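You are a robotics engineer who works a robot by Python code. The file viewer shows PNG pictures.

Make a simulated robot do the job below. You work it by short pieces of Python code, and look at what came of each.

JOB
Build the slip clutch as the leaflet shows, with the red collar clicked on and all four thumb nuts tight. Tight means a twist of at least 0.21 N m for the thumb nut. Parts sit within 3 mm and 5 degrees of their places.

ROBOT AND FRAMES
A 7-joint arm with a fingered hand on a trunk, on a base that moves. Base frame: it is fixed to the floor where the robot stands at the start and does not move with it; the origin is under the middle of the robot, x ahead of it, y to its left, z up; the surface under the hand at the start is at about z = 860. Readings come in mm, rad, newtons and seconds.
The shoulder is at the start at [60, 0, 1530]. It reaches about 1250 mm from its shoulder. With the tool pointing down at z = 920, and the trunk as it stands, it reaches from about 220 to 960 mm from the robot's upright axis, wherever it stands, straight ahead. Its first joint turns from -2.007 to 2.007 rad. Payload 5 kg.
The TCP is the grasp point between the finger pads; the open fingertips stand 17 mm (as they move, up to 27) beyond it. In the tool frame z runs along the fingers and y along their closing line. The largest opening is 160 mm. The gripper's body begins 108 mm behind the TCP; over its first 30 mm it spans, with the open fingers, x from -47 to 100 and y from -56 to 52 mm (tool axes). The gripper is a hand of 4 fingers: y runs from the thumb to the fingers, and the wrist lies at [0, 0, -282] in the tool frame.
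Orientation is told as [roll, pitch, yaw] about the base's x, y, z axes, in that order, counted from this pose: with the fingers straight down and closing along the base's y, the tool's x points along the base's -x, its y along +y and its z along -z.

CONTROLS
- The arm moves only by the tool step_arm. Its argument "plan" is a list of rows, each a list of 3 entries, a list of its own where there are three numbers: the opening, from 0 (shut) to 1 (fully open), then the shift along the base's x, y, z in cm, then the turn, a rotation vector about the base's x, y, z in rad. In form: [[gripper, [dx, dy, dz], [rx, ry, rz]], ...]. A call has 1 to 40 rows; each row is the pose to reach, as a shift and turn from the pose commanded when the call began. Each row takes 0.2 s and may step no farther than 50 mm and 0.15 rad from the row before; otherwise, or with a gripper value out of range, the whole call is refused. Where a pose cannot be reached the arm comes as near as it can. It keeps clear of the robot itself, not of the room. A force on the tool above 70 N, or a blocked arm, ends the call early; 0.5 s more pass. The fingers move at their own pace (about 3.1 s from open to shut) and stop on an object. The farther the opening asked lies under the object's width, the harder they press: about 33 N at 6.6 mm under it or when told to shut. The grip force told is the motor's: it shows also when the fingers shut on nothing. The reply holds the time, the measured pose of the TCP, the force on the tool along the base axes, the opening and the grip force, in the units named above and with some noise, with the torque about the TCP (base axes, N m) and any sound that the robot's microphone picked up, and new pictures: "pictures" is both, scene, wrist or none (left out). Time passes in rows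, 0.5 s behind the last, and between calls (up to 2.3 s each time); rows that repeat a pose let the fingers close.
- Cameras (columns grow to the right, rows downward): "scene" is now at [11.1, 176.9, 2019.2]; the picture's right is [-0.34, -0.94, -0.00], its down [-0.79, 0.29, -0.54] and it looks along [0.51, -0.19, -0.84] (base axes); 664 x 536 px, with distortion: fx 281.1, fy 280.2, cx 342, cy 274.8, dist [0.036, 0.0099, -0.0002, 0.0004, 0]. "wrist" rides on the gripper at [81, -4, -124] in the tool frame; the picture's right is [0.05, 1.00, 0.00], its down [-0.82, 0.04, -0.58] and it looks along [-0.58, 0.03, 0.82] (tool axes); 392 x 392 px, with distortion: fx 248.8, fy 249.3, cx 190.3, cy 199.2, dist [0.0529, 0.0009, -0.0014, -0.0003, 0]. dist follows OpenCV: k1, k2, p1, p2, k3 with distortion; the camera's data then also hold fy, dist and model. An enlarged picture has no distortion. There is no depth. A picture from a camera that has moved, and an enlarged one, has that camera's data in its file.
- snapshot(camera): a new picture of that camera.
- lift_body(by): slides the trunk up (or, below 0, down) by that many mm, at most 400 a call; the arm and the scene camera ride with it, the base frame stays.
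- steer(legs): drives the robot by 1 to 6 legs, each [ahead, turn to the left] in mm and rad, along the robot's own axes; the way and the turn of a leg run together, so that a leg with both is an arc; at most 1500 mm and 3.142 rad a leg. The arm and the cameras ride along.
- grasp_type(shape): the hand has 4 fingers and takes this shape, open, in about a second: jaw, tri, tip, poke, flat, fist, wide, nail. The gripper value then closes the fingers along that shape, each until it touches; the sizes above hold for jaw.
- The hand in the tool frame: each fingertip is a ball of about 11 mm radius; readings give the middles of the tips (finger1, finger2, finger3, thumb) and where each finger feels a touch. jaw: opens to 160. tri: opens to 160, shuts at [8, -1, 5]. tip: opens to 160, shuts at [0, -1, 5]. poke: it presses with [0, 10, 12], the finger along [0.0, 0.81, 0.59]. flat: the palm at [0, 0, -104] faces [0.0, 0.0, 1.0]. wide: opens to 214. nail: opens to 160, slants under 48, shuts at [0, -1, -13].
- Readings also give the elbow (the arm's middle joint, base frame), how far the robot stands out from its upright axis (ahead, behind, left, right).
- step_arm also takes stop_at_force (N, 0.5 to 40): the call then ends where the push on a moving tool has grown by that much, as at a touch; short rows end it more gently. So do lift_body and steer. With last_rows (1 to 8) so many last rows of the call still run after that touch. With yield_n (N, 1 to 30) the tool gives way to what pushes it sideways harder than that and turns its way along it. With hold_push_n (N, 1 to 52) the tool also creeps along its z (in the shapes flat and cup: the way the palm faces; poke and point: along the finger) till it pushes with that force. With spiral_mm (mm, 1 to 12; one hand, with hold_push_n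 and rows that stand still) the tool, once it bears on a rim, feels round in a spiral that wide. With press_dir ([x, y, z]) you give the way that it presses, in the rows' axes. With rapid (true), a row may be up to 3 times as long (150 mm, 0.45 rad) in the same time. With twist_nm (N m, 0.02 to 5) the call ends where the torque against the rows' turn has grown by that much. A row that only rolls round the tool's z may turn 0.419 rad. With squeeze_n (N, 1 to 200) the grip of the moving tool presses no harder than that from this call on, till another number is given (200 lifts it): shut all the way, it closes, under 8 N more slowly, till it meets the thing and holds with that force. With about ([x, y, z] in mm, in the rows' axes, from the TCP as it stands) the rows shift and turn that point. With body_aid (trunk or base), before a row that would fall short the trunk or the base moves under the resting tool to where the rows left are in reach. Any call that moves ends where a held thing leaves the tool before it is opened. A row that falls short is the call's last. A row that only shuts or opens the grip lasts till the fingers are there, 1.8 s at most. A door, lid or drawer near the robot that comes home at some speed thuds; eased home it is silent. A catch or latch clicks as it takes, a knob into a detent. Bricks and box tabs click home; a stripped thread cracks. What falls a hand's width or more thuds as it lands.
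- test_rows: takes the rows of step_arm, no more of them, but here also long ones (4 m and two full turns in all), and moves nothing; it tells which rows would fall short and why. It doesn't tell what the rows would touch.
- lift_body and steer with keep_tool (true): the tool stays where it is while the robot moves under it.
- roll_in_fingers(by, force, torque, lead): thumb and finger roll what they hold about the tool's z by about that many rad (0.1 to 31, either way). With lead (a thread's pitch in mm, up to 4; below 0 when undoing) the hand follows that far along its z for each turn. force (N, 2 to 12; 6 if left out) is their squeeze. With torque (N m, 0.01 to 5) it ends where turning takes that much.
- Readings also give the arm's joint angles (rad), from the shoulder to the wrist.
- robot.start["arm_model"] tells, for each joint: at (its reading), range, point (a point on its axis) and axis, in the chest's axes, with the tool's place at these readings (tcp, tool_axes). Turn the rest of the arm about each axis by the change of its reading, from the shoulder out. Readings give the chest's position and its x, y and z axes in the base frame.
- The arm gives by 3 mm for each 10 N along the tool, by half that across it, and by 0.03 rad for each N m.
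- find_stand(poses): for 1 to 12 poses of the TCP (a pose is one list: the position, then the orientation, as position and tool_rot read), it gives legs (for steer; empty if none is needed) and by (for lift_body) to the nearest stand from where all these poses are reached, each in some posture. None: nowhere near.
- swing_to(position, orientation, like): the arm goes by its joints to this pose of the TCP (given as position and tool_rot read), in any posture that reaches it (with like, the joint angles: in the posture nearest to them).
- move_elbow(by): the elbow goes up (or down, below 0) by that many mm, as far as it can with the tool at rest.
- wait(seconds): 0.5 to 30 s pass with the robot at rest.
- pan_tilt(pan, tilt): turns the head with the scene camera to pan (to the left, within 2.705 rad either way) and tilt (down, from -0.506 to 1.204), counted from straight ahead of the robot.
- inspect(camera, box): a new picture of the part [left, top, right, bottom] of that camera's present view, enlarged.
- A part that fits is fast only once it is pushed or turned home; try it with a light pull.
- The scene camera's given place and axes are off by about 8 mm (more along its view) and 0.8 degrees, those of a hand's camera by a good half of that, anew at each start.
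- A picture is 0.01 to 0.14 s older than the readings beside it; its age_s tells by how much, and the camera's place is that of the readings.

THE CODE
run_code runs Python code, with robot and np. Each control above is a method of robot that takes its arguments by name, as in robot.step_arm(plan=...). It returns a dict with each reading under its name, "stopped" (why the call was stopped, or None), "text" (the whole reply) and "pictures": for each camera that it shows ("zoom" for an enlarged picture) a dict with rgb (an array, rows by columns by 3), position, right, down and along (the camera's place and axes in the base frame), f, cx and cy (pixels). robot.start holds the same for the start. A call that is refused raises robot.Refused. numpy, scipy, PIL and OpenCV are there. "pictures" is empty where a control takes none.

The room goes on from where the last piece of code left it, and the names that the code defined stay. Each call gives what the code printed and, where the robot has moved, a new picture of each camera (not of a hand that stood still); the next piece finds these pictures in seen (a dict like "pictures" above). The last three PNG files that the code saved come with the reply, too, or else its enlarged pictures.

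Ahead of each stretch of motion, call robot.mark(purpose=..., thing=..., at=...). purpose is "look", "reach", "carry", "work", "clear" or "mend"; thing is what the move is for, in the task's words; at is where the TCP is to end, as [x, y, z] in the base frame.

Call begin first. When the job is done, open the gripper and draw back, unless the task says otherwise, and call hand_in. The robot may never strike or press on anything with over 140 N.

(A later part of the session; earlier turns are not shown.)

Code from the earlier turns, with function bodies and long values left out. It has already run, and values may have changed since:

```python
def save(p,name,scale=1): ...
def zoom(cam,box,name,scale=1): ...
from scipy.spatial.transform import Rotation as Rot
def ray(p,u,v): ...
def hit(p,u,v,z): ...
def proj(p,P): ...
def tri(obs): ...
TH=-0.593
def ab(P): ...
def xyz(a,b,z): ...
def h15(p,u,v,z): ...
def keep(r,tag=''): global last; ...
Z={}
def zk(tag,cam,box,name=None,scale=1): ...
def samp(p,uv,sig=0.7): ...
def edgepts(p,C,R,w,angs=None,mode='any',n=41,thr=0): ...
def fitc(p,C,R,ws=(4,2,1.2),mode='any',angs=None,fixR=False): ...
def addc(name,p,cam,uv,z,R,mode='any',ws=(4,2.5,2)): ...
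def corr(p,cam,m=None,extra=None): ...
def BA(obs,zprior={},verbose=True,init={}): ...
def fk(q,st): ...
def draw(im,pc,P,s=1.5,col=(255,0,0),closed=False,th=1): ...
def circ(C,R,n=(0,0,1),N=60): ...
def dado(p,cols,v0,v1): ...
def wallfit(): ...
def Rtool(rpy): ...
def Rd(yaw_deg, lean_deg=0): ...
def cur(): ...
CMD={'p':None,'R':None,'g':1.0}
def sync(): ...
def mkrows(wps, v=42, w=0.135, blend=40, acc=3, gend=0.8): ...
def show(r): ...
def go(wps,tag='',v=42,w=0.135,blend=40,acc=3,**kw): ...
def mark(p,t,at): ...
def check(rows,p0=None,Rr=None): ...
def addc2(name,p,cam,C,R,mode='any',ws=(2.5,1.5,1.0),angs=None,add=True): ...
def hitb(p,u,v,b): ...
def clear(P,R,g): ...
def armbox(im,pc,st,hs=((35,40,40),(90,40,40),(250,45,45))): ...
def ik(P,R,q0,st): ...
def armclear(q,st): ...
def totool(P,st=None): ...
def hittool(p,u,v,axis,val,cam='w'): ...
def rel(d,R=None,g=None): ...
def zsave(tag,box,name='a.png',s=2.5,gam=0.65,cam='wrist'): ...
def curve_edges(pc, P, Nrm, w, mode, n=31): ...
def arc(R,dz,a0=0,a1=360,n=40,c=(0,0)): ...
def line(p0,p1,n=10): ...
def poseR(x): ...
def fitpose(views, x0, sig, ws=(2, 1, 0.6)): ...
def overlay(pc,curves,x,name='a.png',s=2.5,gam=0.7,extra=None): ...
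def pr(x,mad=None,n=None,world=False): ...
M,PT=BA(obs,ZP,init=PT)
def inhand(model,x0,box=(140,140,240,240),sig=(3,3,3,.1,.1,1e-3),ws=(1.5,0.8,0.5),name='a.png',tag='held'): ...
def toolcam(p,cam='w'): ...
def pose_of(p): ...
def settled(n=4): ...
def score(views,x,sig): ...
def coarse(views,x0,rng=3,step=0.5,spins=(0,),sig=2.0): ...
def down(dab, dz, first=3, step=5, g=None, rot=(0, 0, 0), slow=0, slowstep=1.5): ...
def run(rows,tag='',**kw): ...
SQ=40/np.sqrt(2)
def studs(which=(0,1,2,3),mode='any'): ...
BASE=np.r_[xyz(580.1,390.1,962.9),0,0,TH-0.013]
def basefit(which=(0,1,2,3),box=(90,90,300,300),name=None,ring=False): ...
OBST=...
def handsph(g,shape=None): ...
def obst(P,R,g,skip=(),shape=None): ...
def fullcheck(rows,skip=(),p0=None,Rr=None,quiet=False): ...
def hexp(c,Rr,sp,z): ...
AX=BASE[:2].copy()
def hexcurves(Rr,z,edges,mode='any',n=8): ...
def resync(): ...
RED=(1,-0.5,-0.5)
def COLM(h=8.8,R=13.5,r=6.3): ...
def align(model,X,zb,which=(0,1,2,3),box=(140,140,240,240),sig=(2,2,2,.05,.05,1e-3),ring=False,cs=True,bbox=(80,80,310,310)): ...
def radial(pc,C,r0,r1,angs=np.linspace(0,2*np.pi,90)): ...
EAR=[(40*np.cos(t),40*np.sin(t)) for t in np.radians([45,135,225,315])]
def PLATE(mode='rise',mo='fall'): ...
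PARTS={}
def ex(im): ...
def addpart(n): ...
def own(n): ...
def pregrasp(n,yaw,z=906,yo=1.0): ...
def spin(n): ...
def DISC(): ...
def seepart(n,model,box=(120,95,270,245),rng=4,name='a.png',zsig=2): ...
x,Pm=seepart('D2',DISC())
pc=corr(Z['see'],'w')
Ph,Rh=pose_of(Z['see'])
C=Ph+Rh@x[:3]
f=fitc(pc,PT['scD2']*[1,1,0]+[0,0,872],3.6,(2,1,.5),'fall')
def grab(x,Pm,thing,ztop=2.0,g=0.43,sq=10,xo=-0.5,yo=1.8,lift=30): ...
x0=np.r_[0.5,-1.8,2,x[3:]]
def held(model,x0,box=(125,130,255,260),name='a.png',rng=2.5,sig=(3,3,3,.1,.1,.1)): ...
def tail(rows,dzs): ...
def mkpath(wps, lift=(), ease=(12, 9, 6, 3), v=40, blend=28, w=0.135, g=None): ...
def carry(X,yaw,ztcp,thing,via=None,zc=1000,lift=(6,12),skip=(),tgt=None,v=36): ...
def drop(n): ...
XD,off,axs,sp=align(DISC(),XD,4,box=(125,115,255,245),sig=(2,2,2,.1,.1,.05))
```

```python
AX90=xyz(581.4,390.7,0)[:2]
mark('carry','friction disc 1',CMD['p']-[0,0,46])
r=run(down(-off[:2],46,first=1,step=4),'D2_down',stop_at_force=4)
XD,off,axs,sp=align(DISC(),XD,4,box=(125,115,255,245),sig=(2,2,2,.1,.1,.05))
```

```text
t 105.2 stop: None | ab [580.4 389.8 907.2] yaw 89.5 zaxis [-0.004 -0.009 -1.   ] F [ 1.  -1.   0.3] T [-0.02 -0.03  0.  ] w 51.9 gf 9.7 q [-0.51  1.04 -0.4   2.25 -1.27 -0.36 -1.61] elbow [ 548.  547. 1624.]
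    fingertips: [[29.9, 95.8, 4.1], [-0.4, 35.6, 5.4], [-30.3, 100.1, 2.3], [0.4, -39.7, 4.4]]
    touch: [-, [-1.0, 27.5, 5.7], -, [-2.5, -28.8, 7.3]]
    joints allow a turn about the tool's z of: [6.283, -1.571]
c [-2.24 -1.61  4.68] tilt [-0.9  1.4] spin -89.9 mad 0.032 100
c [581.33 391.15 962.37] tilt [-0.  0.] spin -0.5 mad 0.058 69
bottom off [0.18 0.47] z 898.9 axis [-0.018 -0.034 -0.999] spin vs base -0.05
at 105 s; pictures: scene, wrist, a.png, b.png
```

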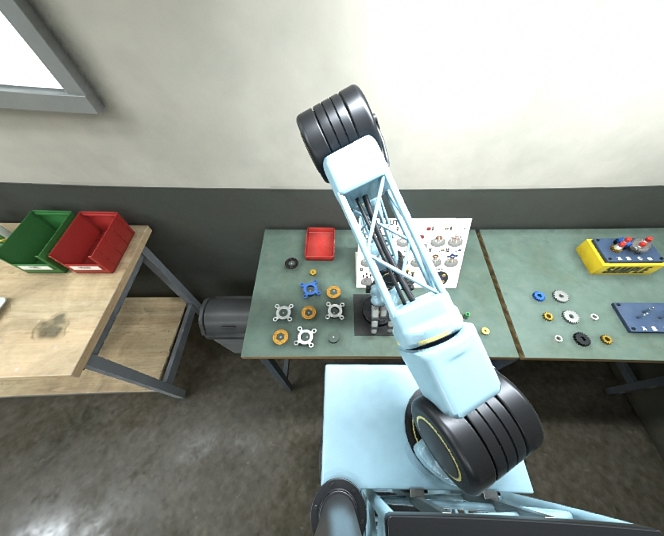

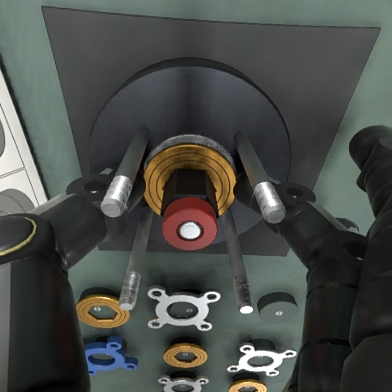

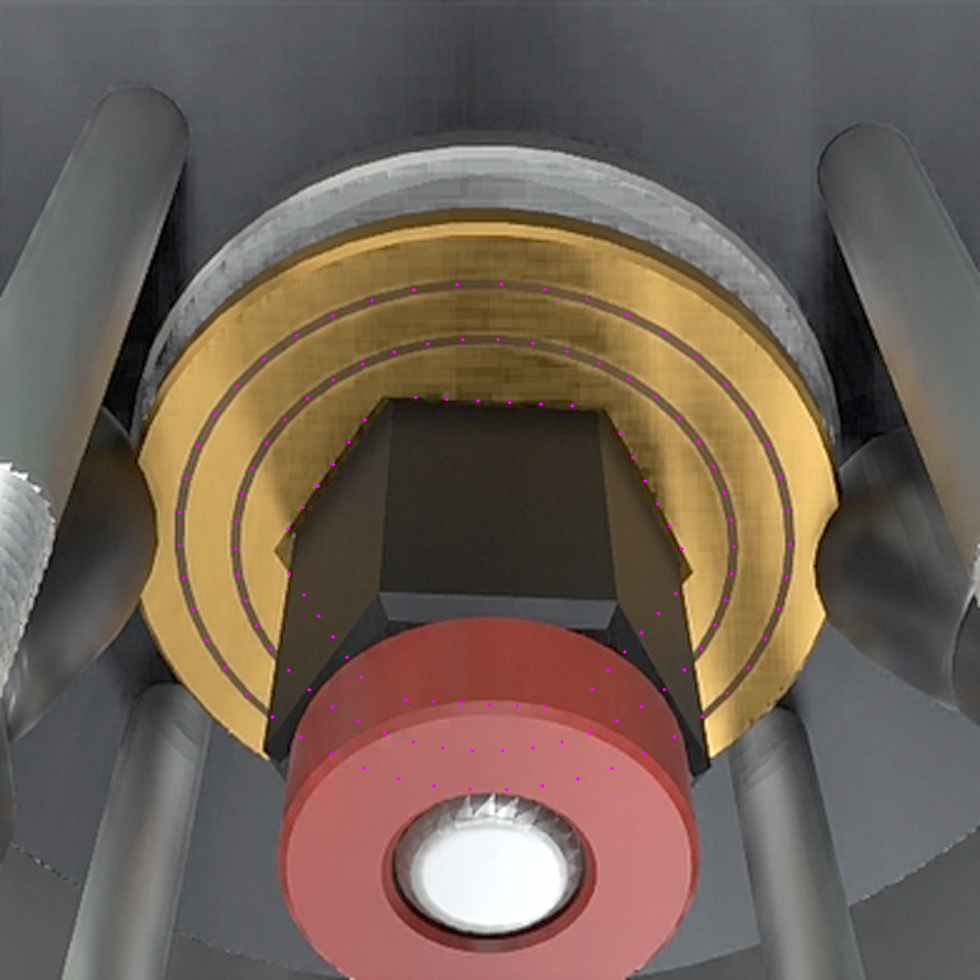

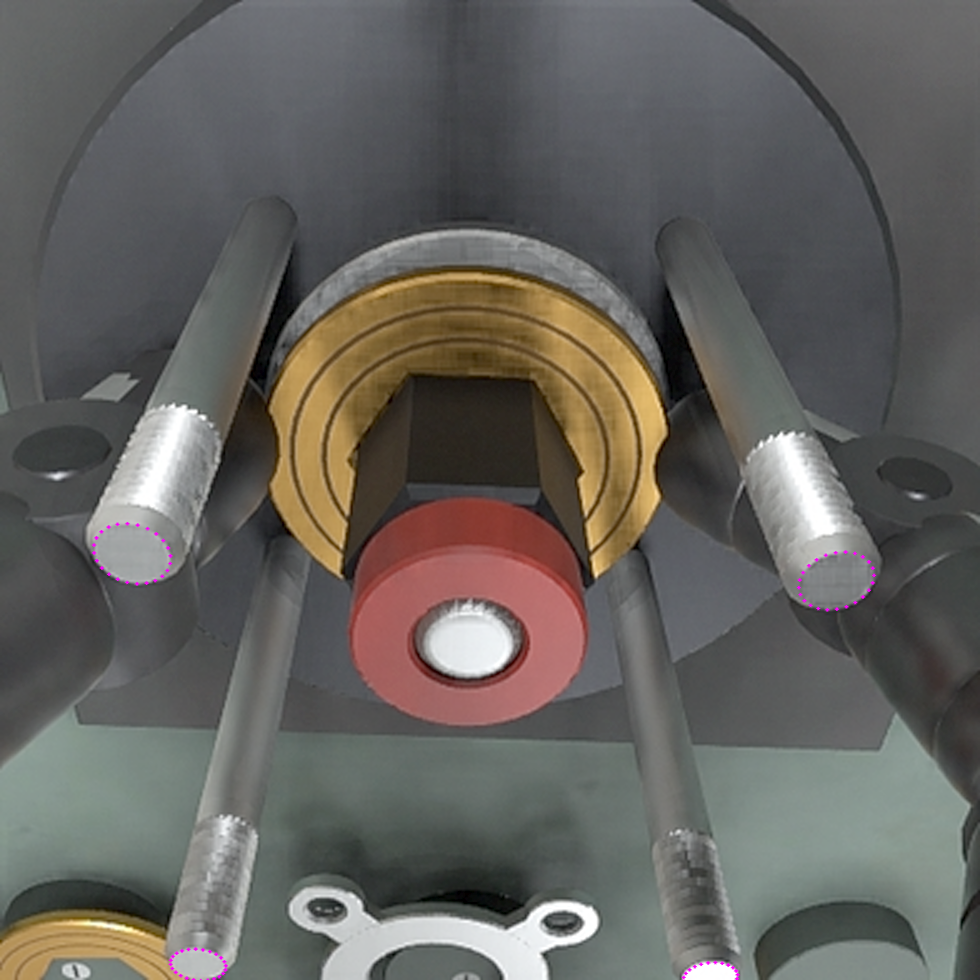

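```python
def seated(model,X,near=True,name='a.png',box=(125,110,255,240),zs=np.arange(-1,9,1.0)):
    p=zk('seat','wrist',box);tc=toolcam(p)
    x=max([np.r_[X[:2],X[2]+dz,0,0,X[5]] for dz in zs],key=lambda x:score([(tc,model)],x,1.5))
    x,mad,k=fitpose([(tc,model)],x,[1,1,3,.05,.05,.05],(1.2,.7,.4));overlay(tc,model,x,name,gam=0.9)
    xb,(Ph,Rh)=basefit(box=(70,80,330,340));c=ab(Ph+Rh@x[:3]-xb[:3]);print('top off',c[:2].round(2),'z %.1f'%(c[2]+BASE[2]),'axis',ab((Rh@poseR(x))[:,2]).round(3),'mad',round(mad,3))
def DNEAR(): return [(*arc(20,0,-10,190,n=36),'dark'),(*arc(24.5,0,-20,200,n=36),'dark')]
def release(thing,g=0.43):
    mark('clear',thing,CMD['p']);return run([[g,[0,0,0],[0,0,0]]],thing+' open')
r=release('friction disc 1');seated(DNEAR(),XD)
```

```text
t 106.7 stop: None | ab [580.4 389.7 907.3] yaw 89.5 zaxis [-0.004 -0.007 -1.   ] F [ 0.2 -0.5 -0.3] T [ 0.03 -0.02  0.01] w 67.7 gf 0.1 q [-0.51  1.04 -0.4   2.25 -1.27 -0.36 -1.61] elbow [ 548.  547. 1624.]
    mean force: [-0.13, 0.0, -0.21]
    fingertips: [[30.2, 123.5, -13.2], [0.3, 44.5, 5.8], [-30.5, 123.8, -14.1], [0.3, -46.8, 4.2]]
    joints allow a turn about the tool's z of: [6.283, -1.571]
c [581.41 391.3  962.34] tilt [-0.  0.] spin -0.6 mad 0.082 88
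top off [0.66 0.23] z 897.0 axis [ 0.003 -0.003 -1.   ] mad 0.02
at 107 s; pictures: scene, wrist, a.png
```

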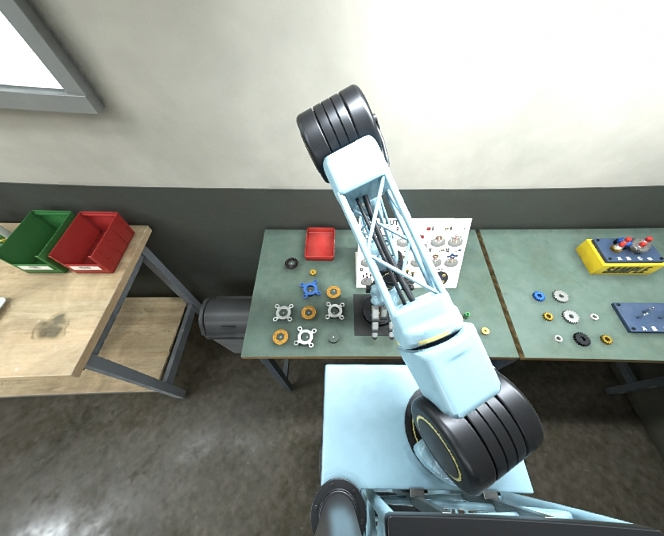

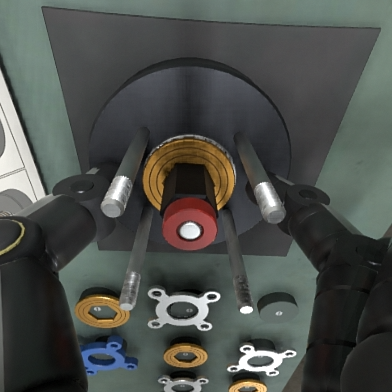

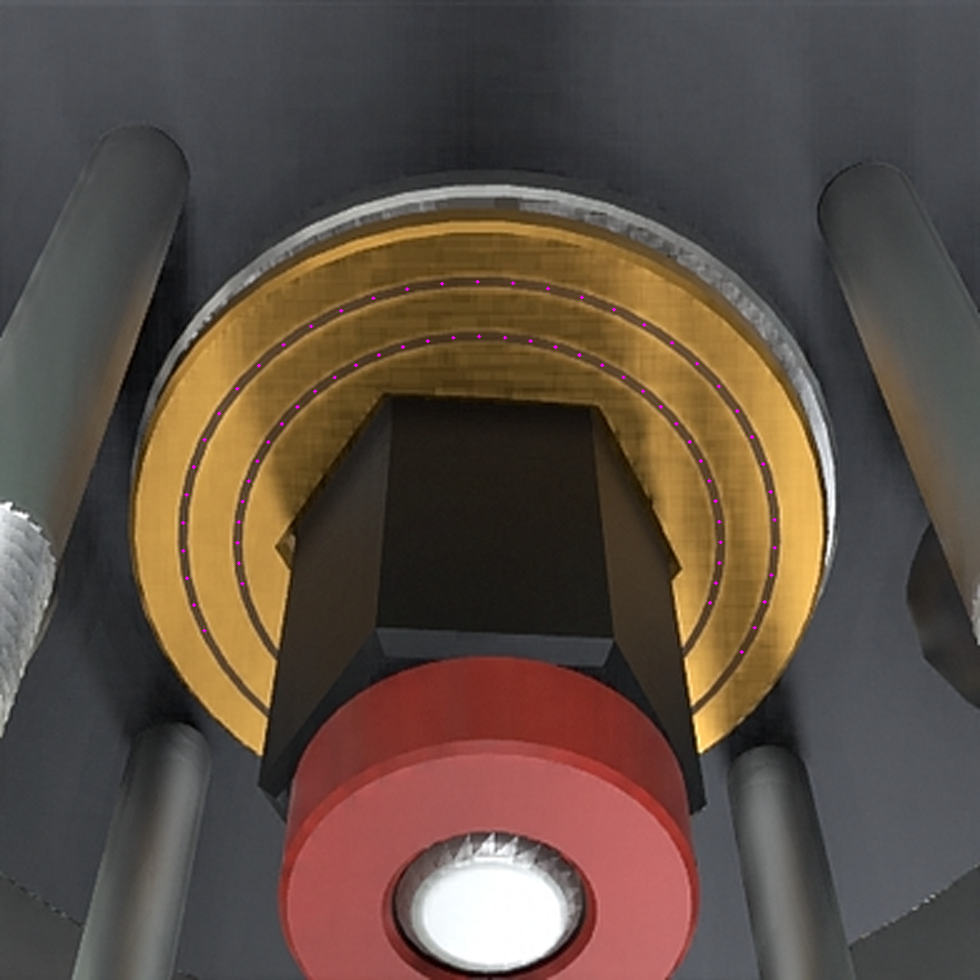

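```python
for n in PARTS: PARTS[n][:3]+=xyz(1.0,0.4,0.8)
def fetch(n,yaw,thing,g=0.44,z=905,zc=1000,skip=()):
    P,R=pregrasp(n,yaw,z,1.8);a0=ab(CMD['p']);t=ab(P);dv=t[:2]-a0[:2];L=np.linalg.norm(dv);m=a0[:2]+dv/L*min(110,0.55*L)
    Rm=Rot.from_matrix(np.array([CMD['R'],CMD['R'],R])).mean().as_matrix()
    wps=[(xyz(a0[0],a0[1],zc+8),None,g),(xyz(m[0],m[1],zc),Rm,g),(P,R,g)]
    rows=mkpath(wps,ease=(10,7,4,2),v=38);ok=fullcheck(rows,own(n)+('base','shaft','hubin')+tuple(skip));t=robot.test_rows(plan=rows)['text'].split('\n')[0];print(t)
    if ok<3 or not t.startswith('every'): raise Exception('path not clear')
    mark('reach',thing,P);r=run(rows,thing+' pre');print('cmd',ab(CMD['p']).round(1));return r
r=fetch('P2',90+spin('P2'),'steel plate 1')
def PLATE(mode='rise'): return [(*arc(5.3,0,n=18,c=c),mode) for c in EAR]+[(*arc(17.8,0,n=40),mode)]
x,Pm=seepart('P2',PLATE(),box=(115,90,265,240))
```

```text
rows 17 nearest part 16 st1 (row 0) leaflet/wall/table [ 72. 380.  28.]
every row is in reach
t 110.4 stop: None | ab [472.3 679.  904.6] yaw 80.6 zaxis [-0.009 -0.004 -1.   ] F [-0.4  0.3  0.3] T [-0.01 -0.03  0.  ] w 68.7 gf 0.0 q [-0.97  1.   -0.19  2.18 -1.4  -0.16 -0.72] elbow [ 404.  707. 1643.]
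    fingertips: [[29.3, 121.6, -12.4], [-0.3, 45.3, 6.1], [-30.2, 125.2, -15.5], [0.3, -46.8, 4.2]]
    joints allow a turn about the tool's z of: [6.283, -2.443]
cmd [473.3 677.5 905. ]
c [ 1.37 -2.94 27.23] tilt [ 0.3 -0.3] spin -90.0 mad 0.046 110
world [474.8 676.8 877.5] tcp [472.3 678.8 904.7]
at 110 s; pictures: scene, wrist, a.png
```

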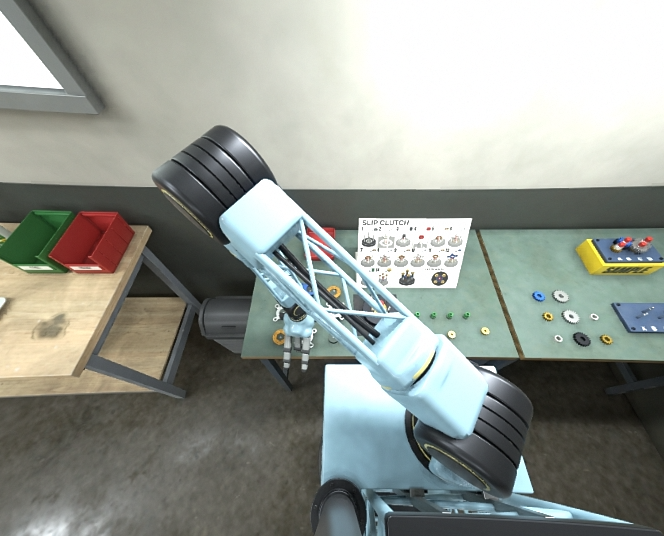

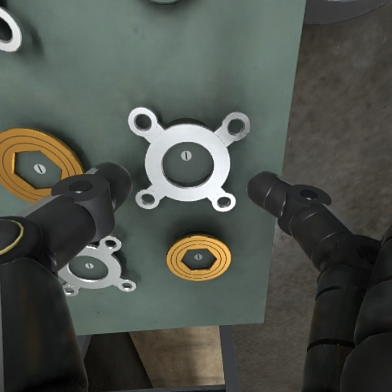

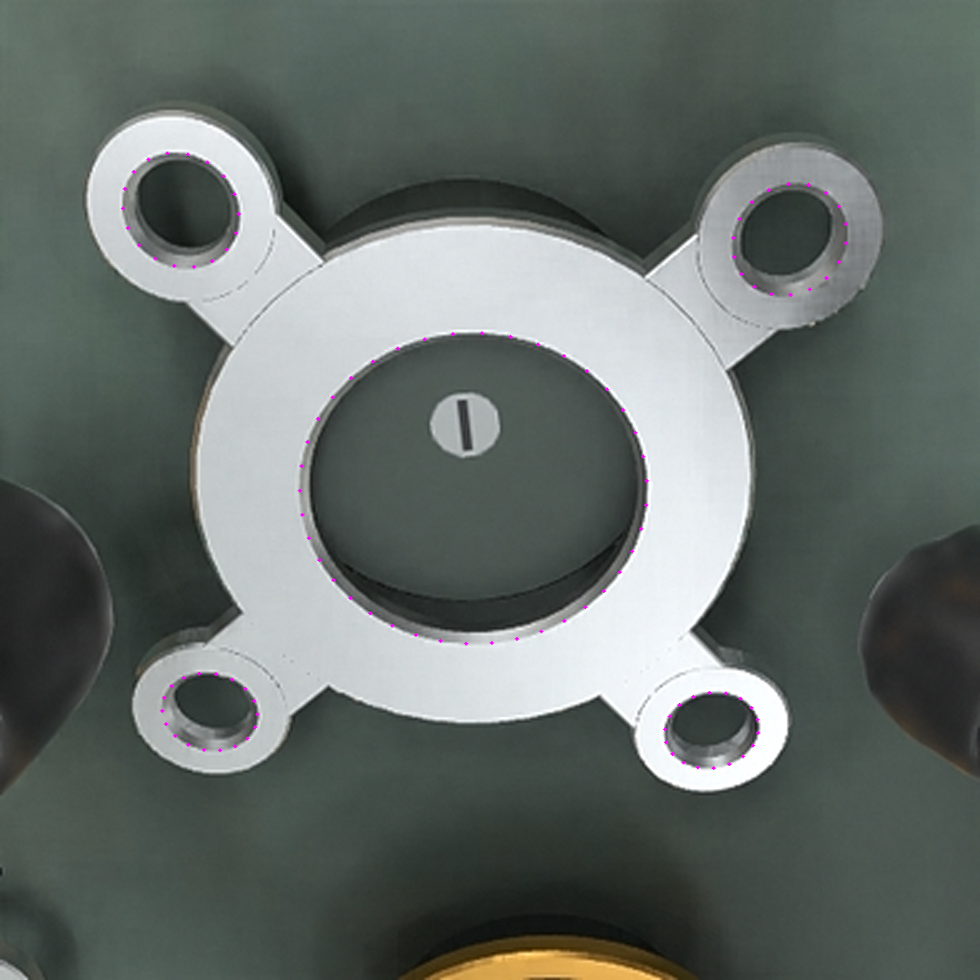

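```python
def grab(x,Pm,thing,ztop=2.8,g=0.42,sq=10,yo=1.8):
    Rm=Rtool(last['tool_rot']);T=Pm+Rm@np.array([x[0],x[1]+yo,x[2]-ztop]);T=T-0.5*(Pm-CMD['p']);print('to',ab(T).round(1))
    mark('reach',thing,T)
    rows=mkrows([(T,None,g)],v=10,acc=2);rows.append([0,rows[-1][1],rows[-1][2]])
    return run(rows,thing+' grip',squeeze_n=sq)
r=grab(x,Pm,'steel plate 1',sq=12)
XP=held(PLATE(),np.r_[0,-1.8,3,x[3:]],box=(110,105,270,265))
def settilt(ta,tb):
    # tell the bookkeeping how the commanded pose really leans
    R=CMD['R'];z=xyz(ta,tb,-1);z/=np.linalg.norm(z);CMD['R']=Rot.from_rotvec(np.cross(R[:,2],z)).as_matrix()@R
settilt(-0.005,-0.005)
```

```text
to [473.5 676.5 880.4]
t 113.1 stop: None | ab [473.9 677.9 879.7] yaw 80.6 zaxis [-0.006 -0.005 -1.   ] F [-0.3 -0.3  0.1] T [-0.    0.02 -0.02] w 52.3 gf 12.3 q [-1.02  1.06 -0.24  2.16 -1.28 -0.22 -0.82] elbow [ 394.  731. 1611.]
    fingertips: [[29.7, 112.8, -5.4], [0.0, 36.2, 5.9], [-30.7, 113.4, -4.9], [-0.2, -39.0, 3.9]]
    touch: [-, [-0.5, 28.2, 7.3], -, [-0.3, -29.3, 3.8]]
    joints allow a turn about the tool's z of: [6.283, -2.443]
c [-0.29 -1.7   1.93] tilt [0.5 0.3] spin -90.0 mad 0.042 104
at 113 s; pictures: scene, wrist, a.png
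```

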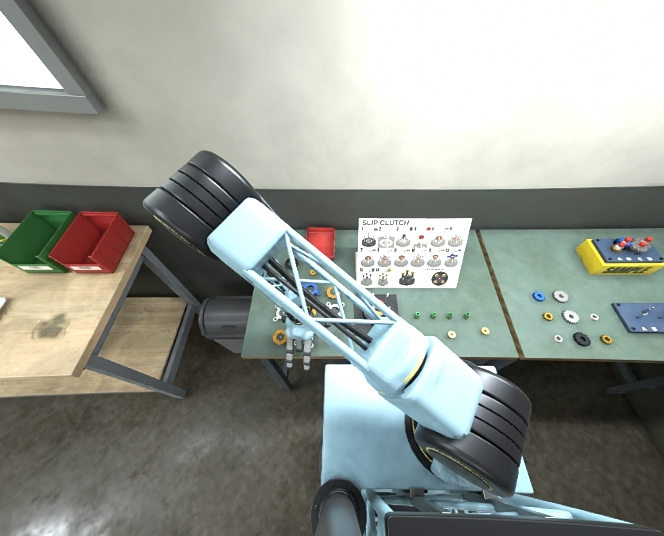

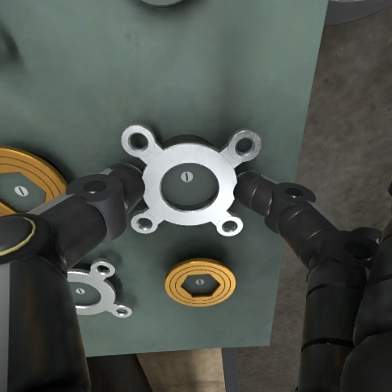

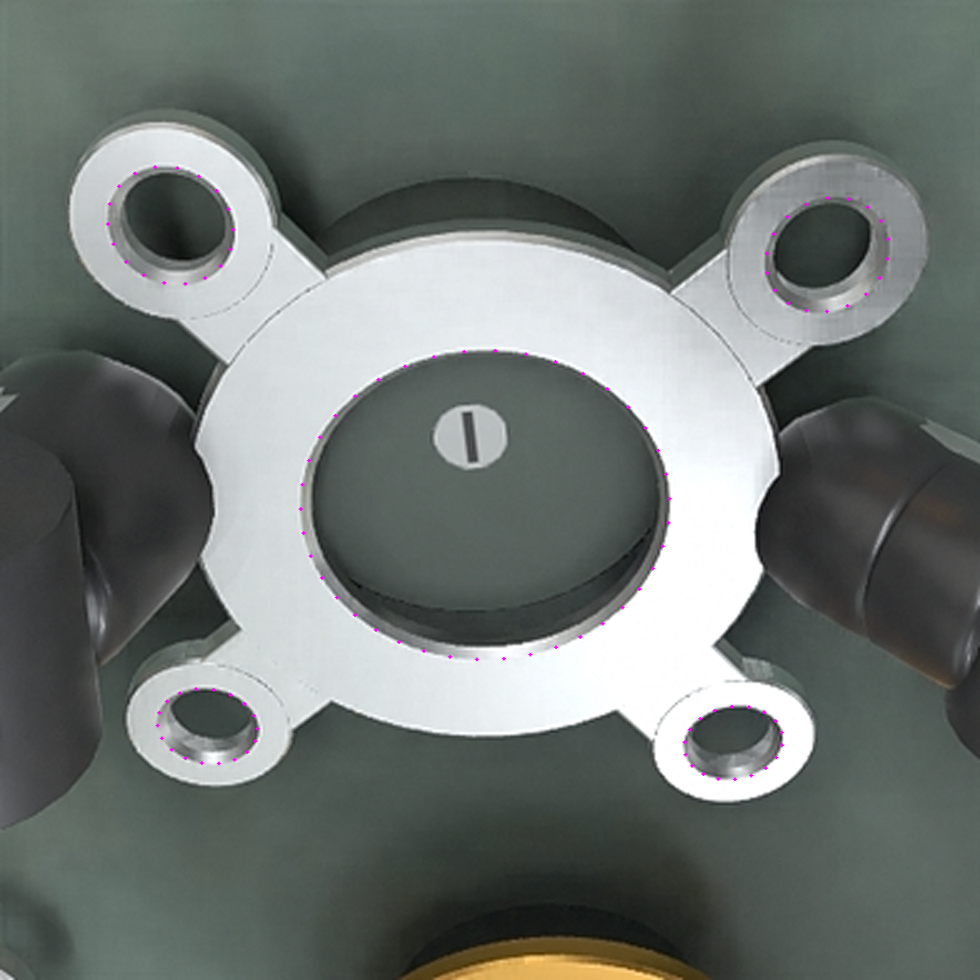

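```python
drop('P2')
r=carry(XP,89.3,976,'steel plate 1',skip=('hubin','shaft'),zc=1008,tgt=AX90);print('cmd',ab(CMD['p']))
XP=held(PLATE(),XP,box=(110,105,270,265),rng=1)
p=zsave('bf','80,40,310,270'.split(',') and (80,40,310,270),'b.png',gam=0.8)
```

```text
rows 15 nearest part 15 st0 (row 14) leaflet/wall/table [106. 382.  29.]
every row is in reach
t 116.9 stop: None | ab [579.3 391.4 974.1] yaw 89.3 zaxis [ 0.004  0.001 -1.   ] F [-0.1  0.1 -0.5] T [-0.01  0.   -0.01] w 52.4 gf 12.1 q [-0.57  0.91 -0.49  2.32 -1.5  -0.38 -1.4 ] elbow [ 505.  548. 1687.]
    fingertips: [[30.0, 95.0, 4.5], [0.0, 36.2, 5.9], [-30.3, 95.2, 3.1], [-0.2, -39.0, 3.9]]
    touch: [-, [0.3, 27.8, 6.1], -, [0.4, -28.5, 4.0]]
    joints allow a turn about the tool's z of: [6.283, -1.571]
cmd [579.693 390.434 976.   ]
c [-0.34 -1.75  1.99] tilt [0.6 0.4] spin -90.0 mad 0.036 106
at 117 s; pictures: scene, wrist, a.png, b.png
```

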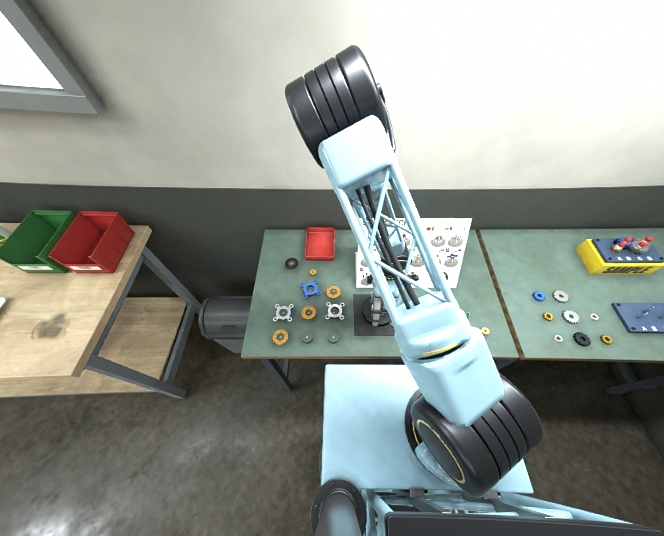

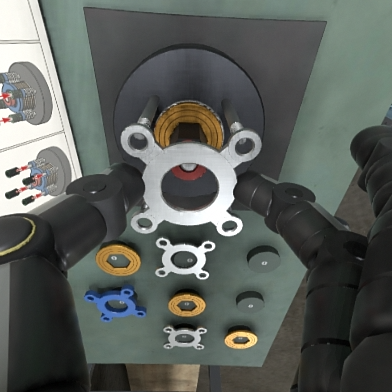

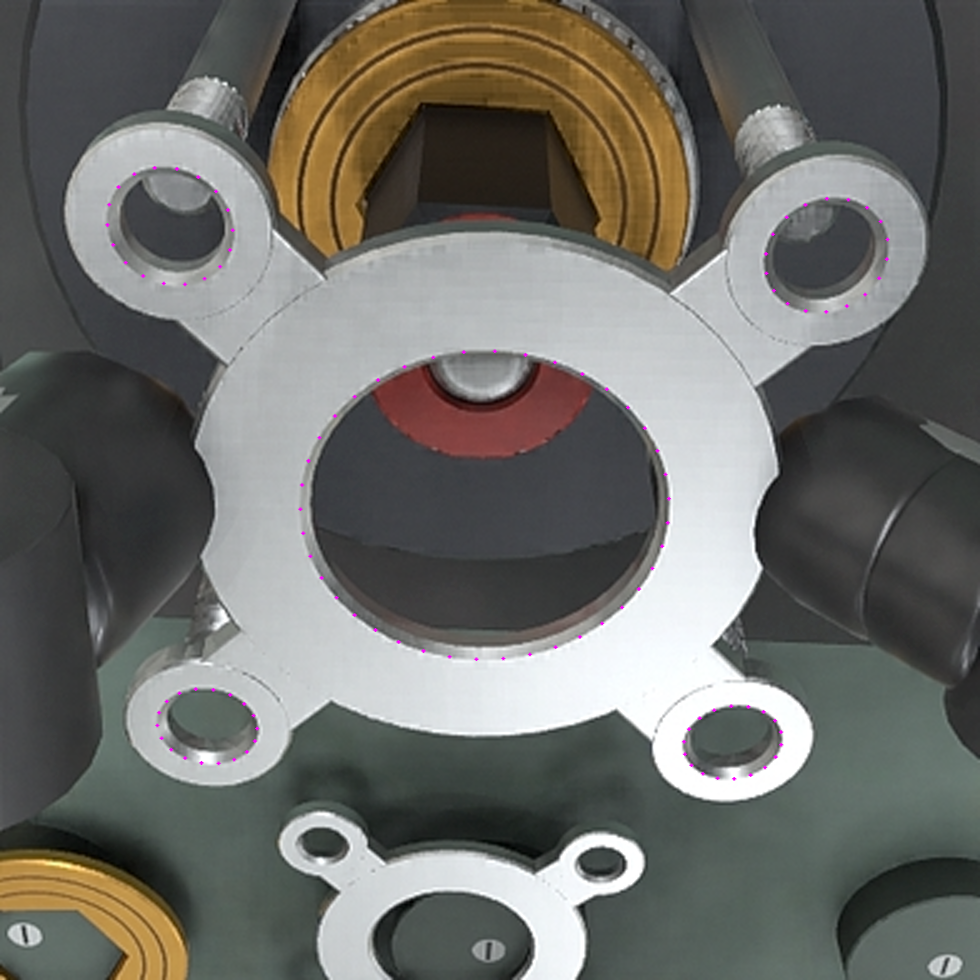

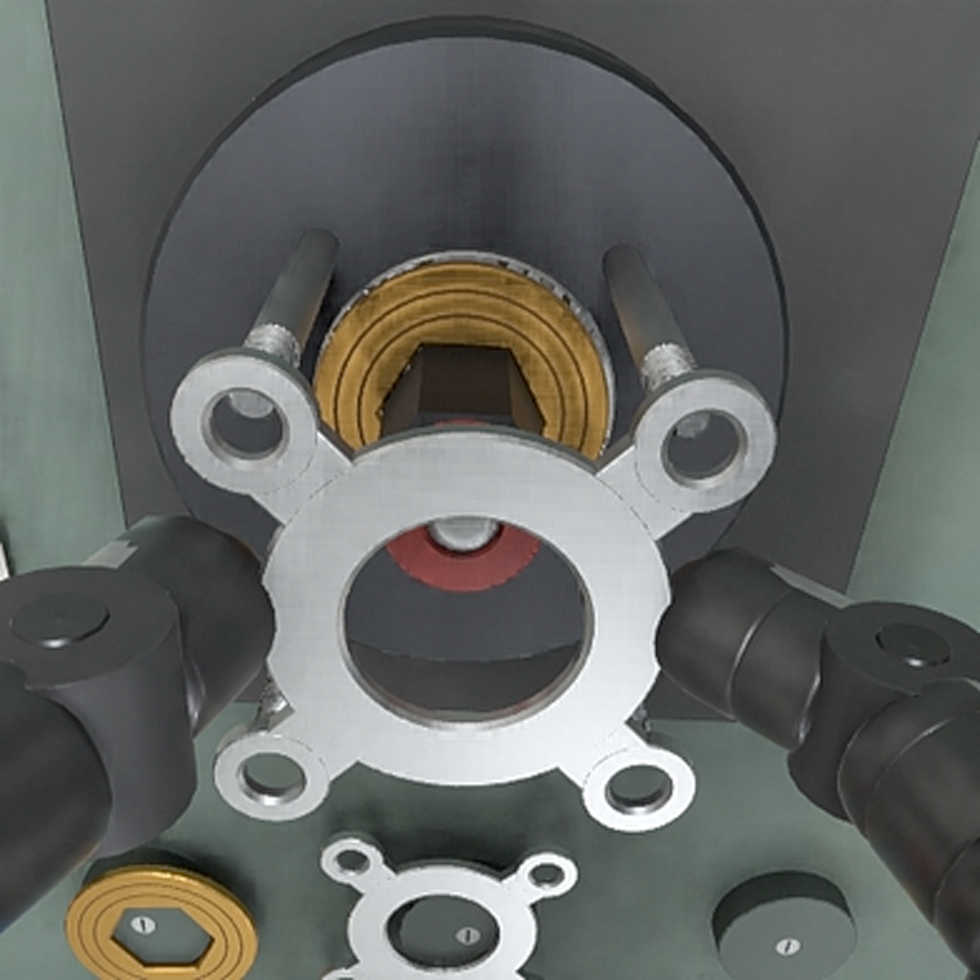

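```python
pc=corr(Z['w8_all'],'w');x=coarse([(pc,studs((2,3)))],BASE,rng=2,step=.4,sig=1.);x,mad,n=fitpose([(pc,studs((2,3)))],x,[3,3,3,1e-4,1e-4,.02],(.7,.4,.3));pr(x,mad,n,True)
f=fitc(pc,np.r_[x[:2],889],64,(1.2,.6),'fall',TH+np.radians(np.linspace(80,280,60)));o=pc['position'];d=f['C']-o;t=((x[:2]-o[:2])@d[:2])/(d[:2]@d[:2]);Q=o+t*d
print('rim dz %.1f R %.2f side %.2f mad %.2f'%(Q[2]-x[2],f['R']*t,np.linalg.norm(Q[:2]-x[:2]),f['mad']));RIM=(f['R']*t,Q[2]-x[2])
SC=[(SQ,SQ),(SQ,-SQ),(-SQ,-SQ),(-SQ,SQ)]
def basefit2(name='b.png',far=45):
    p=zk('bf','wrist',(80,40,310,270));p2=zk('bf2','wrist',(120,110,260,250));pc=corr(p,'w');pc2=corr(p2,'w');Ph,Rh=pose_of(p)
    Rb=poseR(BASE);cam=Rb.T@(pc['position']-BASE[:3]);va=np.degrees(np.arctan2(cam[1],cam[0]))
    near=sorted(range(4),key=lambda i:np.linalg.norm(cam[:2]-SC[i]))[:2];m2=[]
    for i in near:
        v=np.degrees(np.arctan2(SC[i][1]-cam[1],SC[i][0]-cam[0]));m2.append((*arc(4,-1,v-far,v+far,14,c=SC[i]),'fall'))
    m2.append((*arc(13.5,-22.6,va+180-45,va+180+45,24),RED));m1=[(*arc(RIM[0],RIM[1],va-85,va+85,30),'fall')]
    views=[(pc,m1),(pc2,m2)];x=coarse(views,BASE+np.r_[xyz(.6,.3,0),0,0,0],rng=2.8,step=.4,sig=1.2)
    x,mad,n=fitpose(views,x,[3,3,1.5,1e-4,1e-4,.004],(.7,.4,.3));pr(x,mad,n,True);overlay(pc2,m2,x,name);return x,(Ph,Rh)
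def alignP(X,zb=4.5,model=None):
    x=held(model or PLATE(),X,box=(110,105,270,265),rng=0);xb,(Ph,Rh)=basefit2()
    bot=Ph+Rh@(x[:3]+poseR(x)@[0,0,zb]);off=ab(bot-xb[:3]);Rw=Rh@poseR(x);sp=(np.degrees(np.arctan2(Rw[1,0],Rw[0,0])-xb[5])+45)%90-45
    print('bottom off',off[:2].round(2),'z %.1f'%(off[2]+BASE[2]),'axis',ab(Rw[:,2]).round(3),'spin vs base %.2f'%sp);return x,off,sp
XP,off,sp=alignP(XP)
```

```text
c [579.92 390.43 962.64] tilt [ 0. -0.] spin -0.9 mad 0.043 43
rim dz -74.3 R 63.44 side 0.05 mad 0.05
c [-0.33 -1.75  1.97] tilt [0.5 0.3] spin -90.0 mad 0.041 106
c [581.03 390.08 962.62] tilt [ 0. -0.] spin -0.9 mad 0.064 63
bottom off [-0.48  0.38] z 968.1 axis [ 0.012 -0.004 -1.   ] spin vs base -0.02
at 117 s; pictures: a.png, b.png
```

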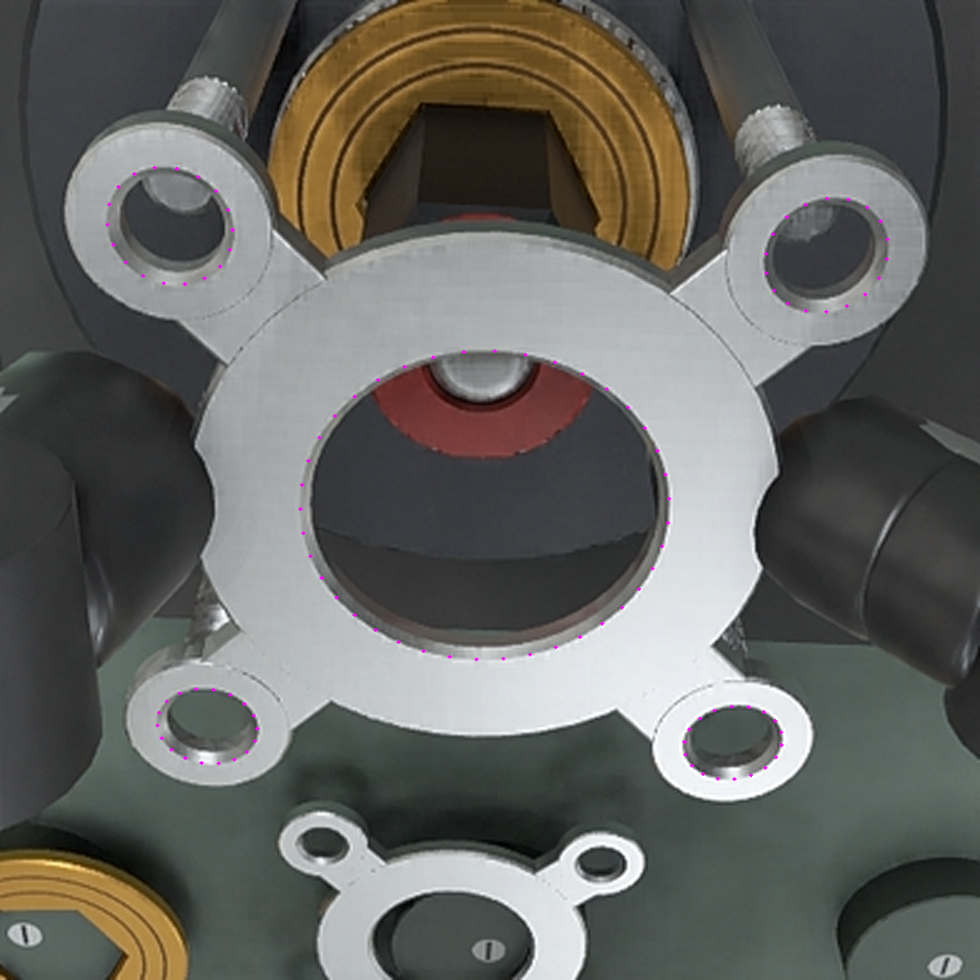

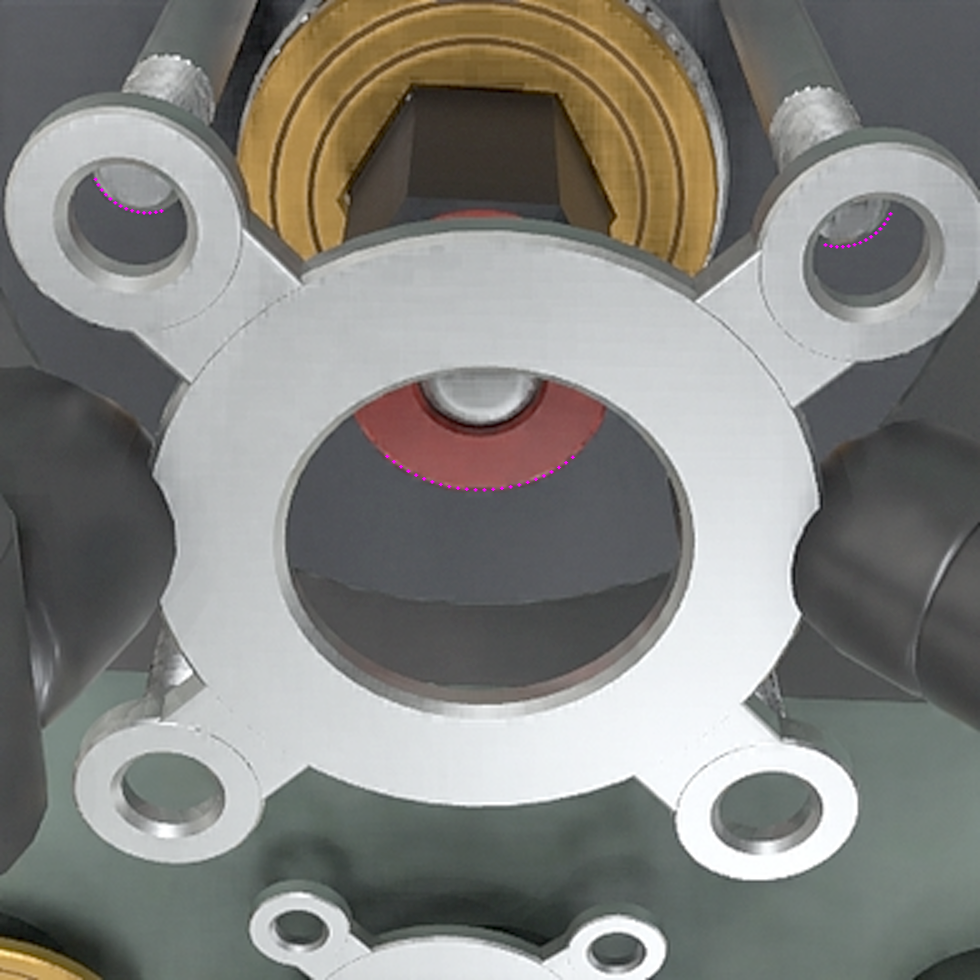

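```python
mark('carry','steel plate 1',CMD['p']-[0,0,67])
r=run(down((0.35,-0.15),67,first=2,step=5),'P2_down',stop_at_force=5)
XP=held(PLATE(),XP,box=(110,105,270,265),rng=0)
```

```text
t 120.1 stop: None | ab [578.6 392.  907.3] yaw 89.3 zaxis [ 0.004  0.001 -1.   ] F [-0.   0.4 -0.1] T [-0.02  0.03  0.03] w 52.4 gf 11.9 q [-0.57  1.07 -0.48  2.26 -1.26 -0.44 -1.58] elbow [ 539.  573. 1611.]
    fingertips: [[30.0, 95.0, 4.5], [0.0, 36.2, 5.9], [-30.3, 95.2, 3.1], [-0.2, -39.0, 3.9]]
    touch: [-, [0.4, 27.3, 5.5], -, [-0.7, -28.9, 4.1]]
    joints allow a turn about the tool's z of: [6.283, -1.745]
c [-0.38 -1.76  2.12] tilt [0.6 0.9] spin -90.0 mad 0.052 96
at 120 s; pictures: scene, wrist, a.png
```

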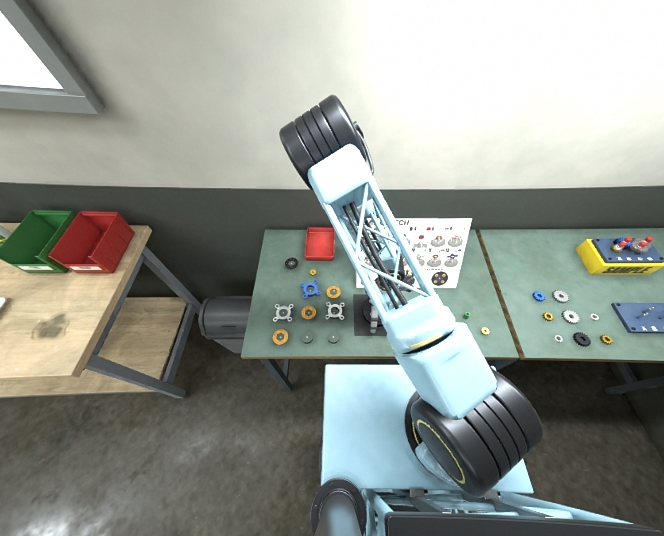

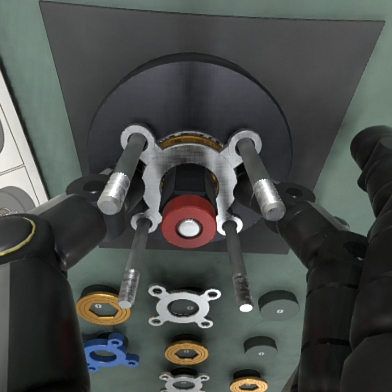

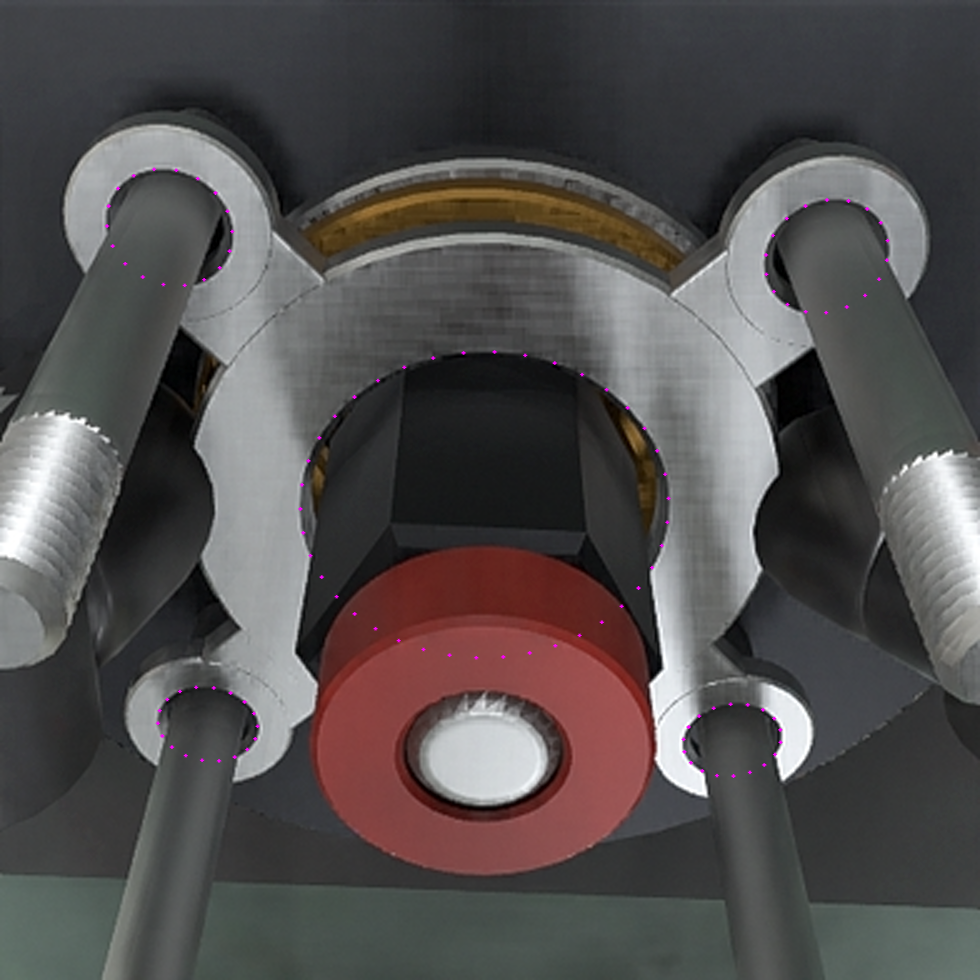

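```python
def PNEAR(mo='fall'):
    # in the tool's view the plate's own +y side (spin -90) faces the camera
    return [(*arc(8.7,0,a-100,a+100,20,c=c),'any') for c,a in zip(EAR,(45,135,225,315))]+[(*arc(17.8,0,20,160,24),'any'),(*arc(28.4,0,62,118,14),'any')]
r=release('steel plate 1');seated(PNEAR(),XP,box=(110,100,270,260),name='b.png')
r=fetch('D1',90+spin('D1'),'friction disc 2');x,Pm=seepart('D1',DISC())
```

```text
t 121.8 stop: None | ab [579.9 392.  907.7] yaw 89.3 zaxis [ 0.006  0.001 -1.   ] F [ 0.  -0.6  0.3] T [ 0.    0.   -0.02] w 68.2 gf 0.0 q [-0.57  1.07 -0.48  2.26 -1.26 -0.44 -1.58] elbow [ 541.  576. 1612.]
    mean force: [-0.1, 0.06, -0.2]
    fingertips: [[29.4, 123.3, -14.3], [-0.3, 44.0, 6.0], [-30.6, 123.0, -13.1], [-0.9, -47.3, 4.2]]
    joints allow a turn about the tool's z of: [6.283, -1.745]
c [580.72 390.02 962.93] tilt [ 0. -0.] spin -0.7 mad 0.061 90
top off [0.36 0.5 ] z 901.0 axis [-0.005  0.007 -1.   ] mad 0.099
rows 19 nearest part 17 st0 (row 0) leaflet/wall/table [ 73. 380.  28.]
every row is in reach
t 126.1 stop: None | ab [473.6 771.4 904.2] yaw 88.6 zaxis [ 0.001  0.002 -1.   ] F [ 0.3 -0.9 -1. ] T [ 0.01 -0.02 -0.02] w 69.1 gf 0.2 q [-1.24  1.06 -0.36  2.03 -1.82 -0.32 -0.24] elbow [ 313.  772. 1620.]
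    fingertips: [[29.6, 125.0, -15.0], [0.2, 45.1, 6.5], [-29.9, 121.8, -12.4], [-0.9, -47.3, 4.2]]
    joints allow a turn about the tool's z of: [3.316, -3.665]
cmd [474.7 771.3 905. ]
c [ 1.46 -2.97 27.22] tilt [-0.1  0.2] spin -90.8 mad 0.029 132
world [476.4 770.1 876.6] tcp [473.4 771.5 903.8]
at 126 s; pictures: scene, wrist, b.png, a.png
```

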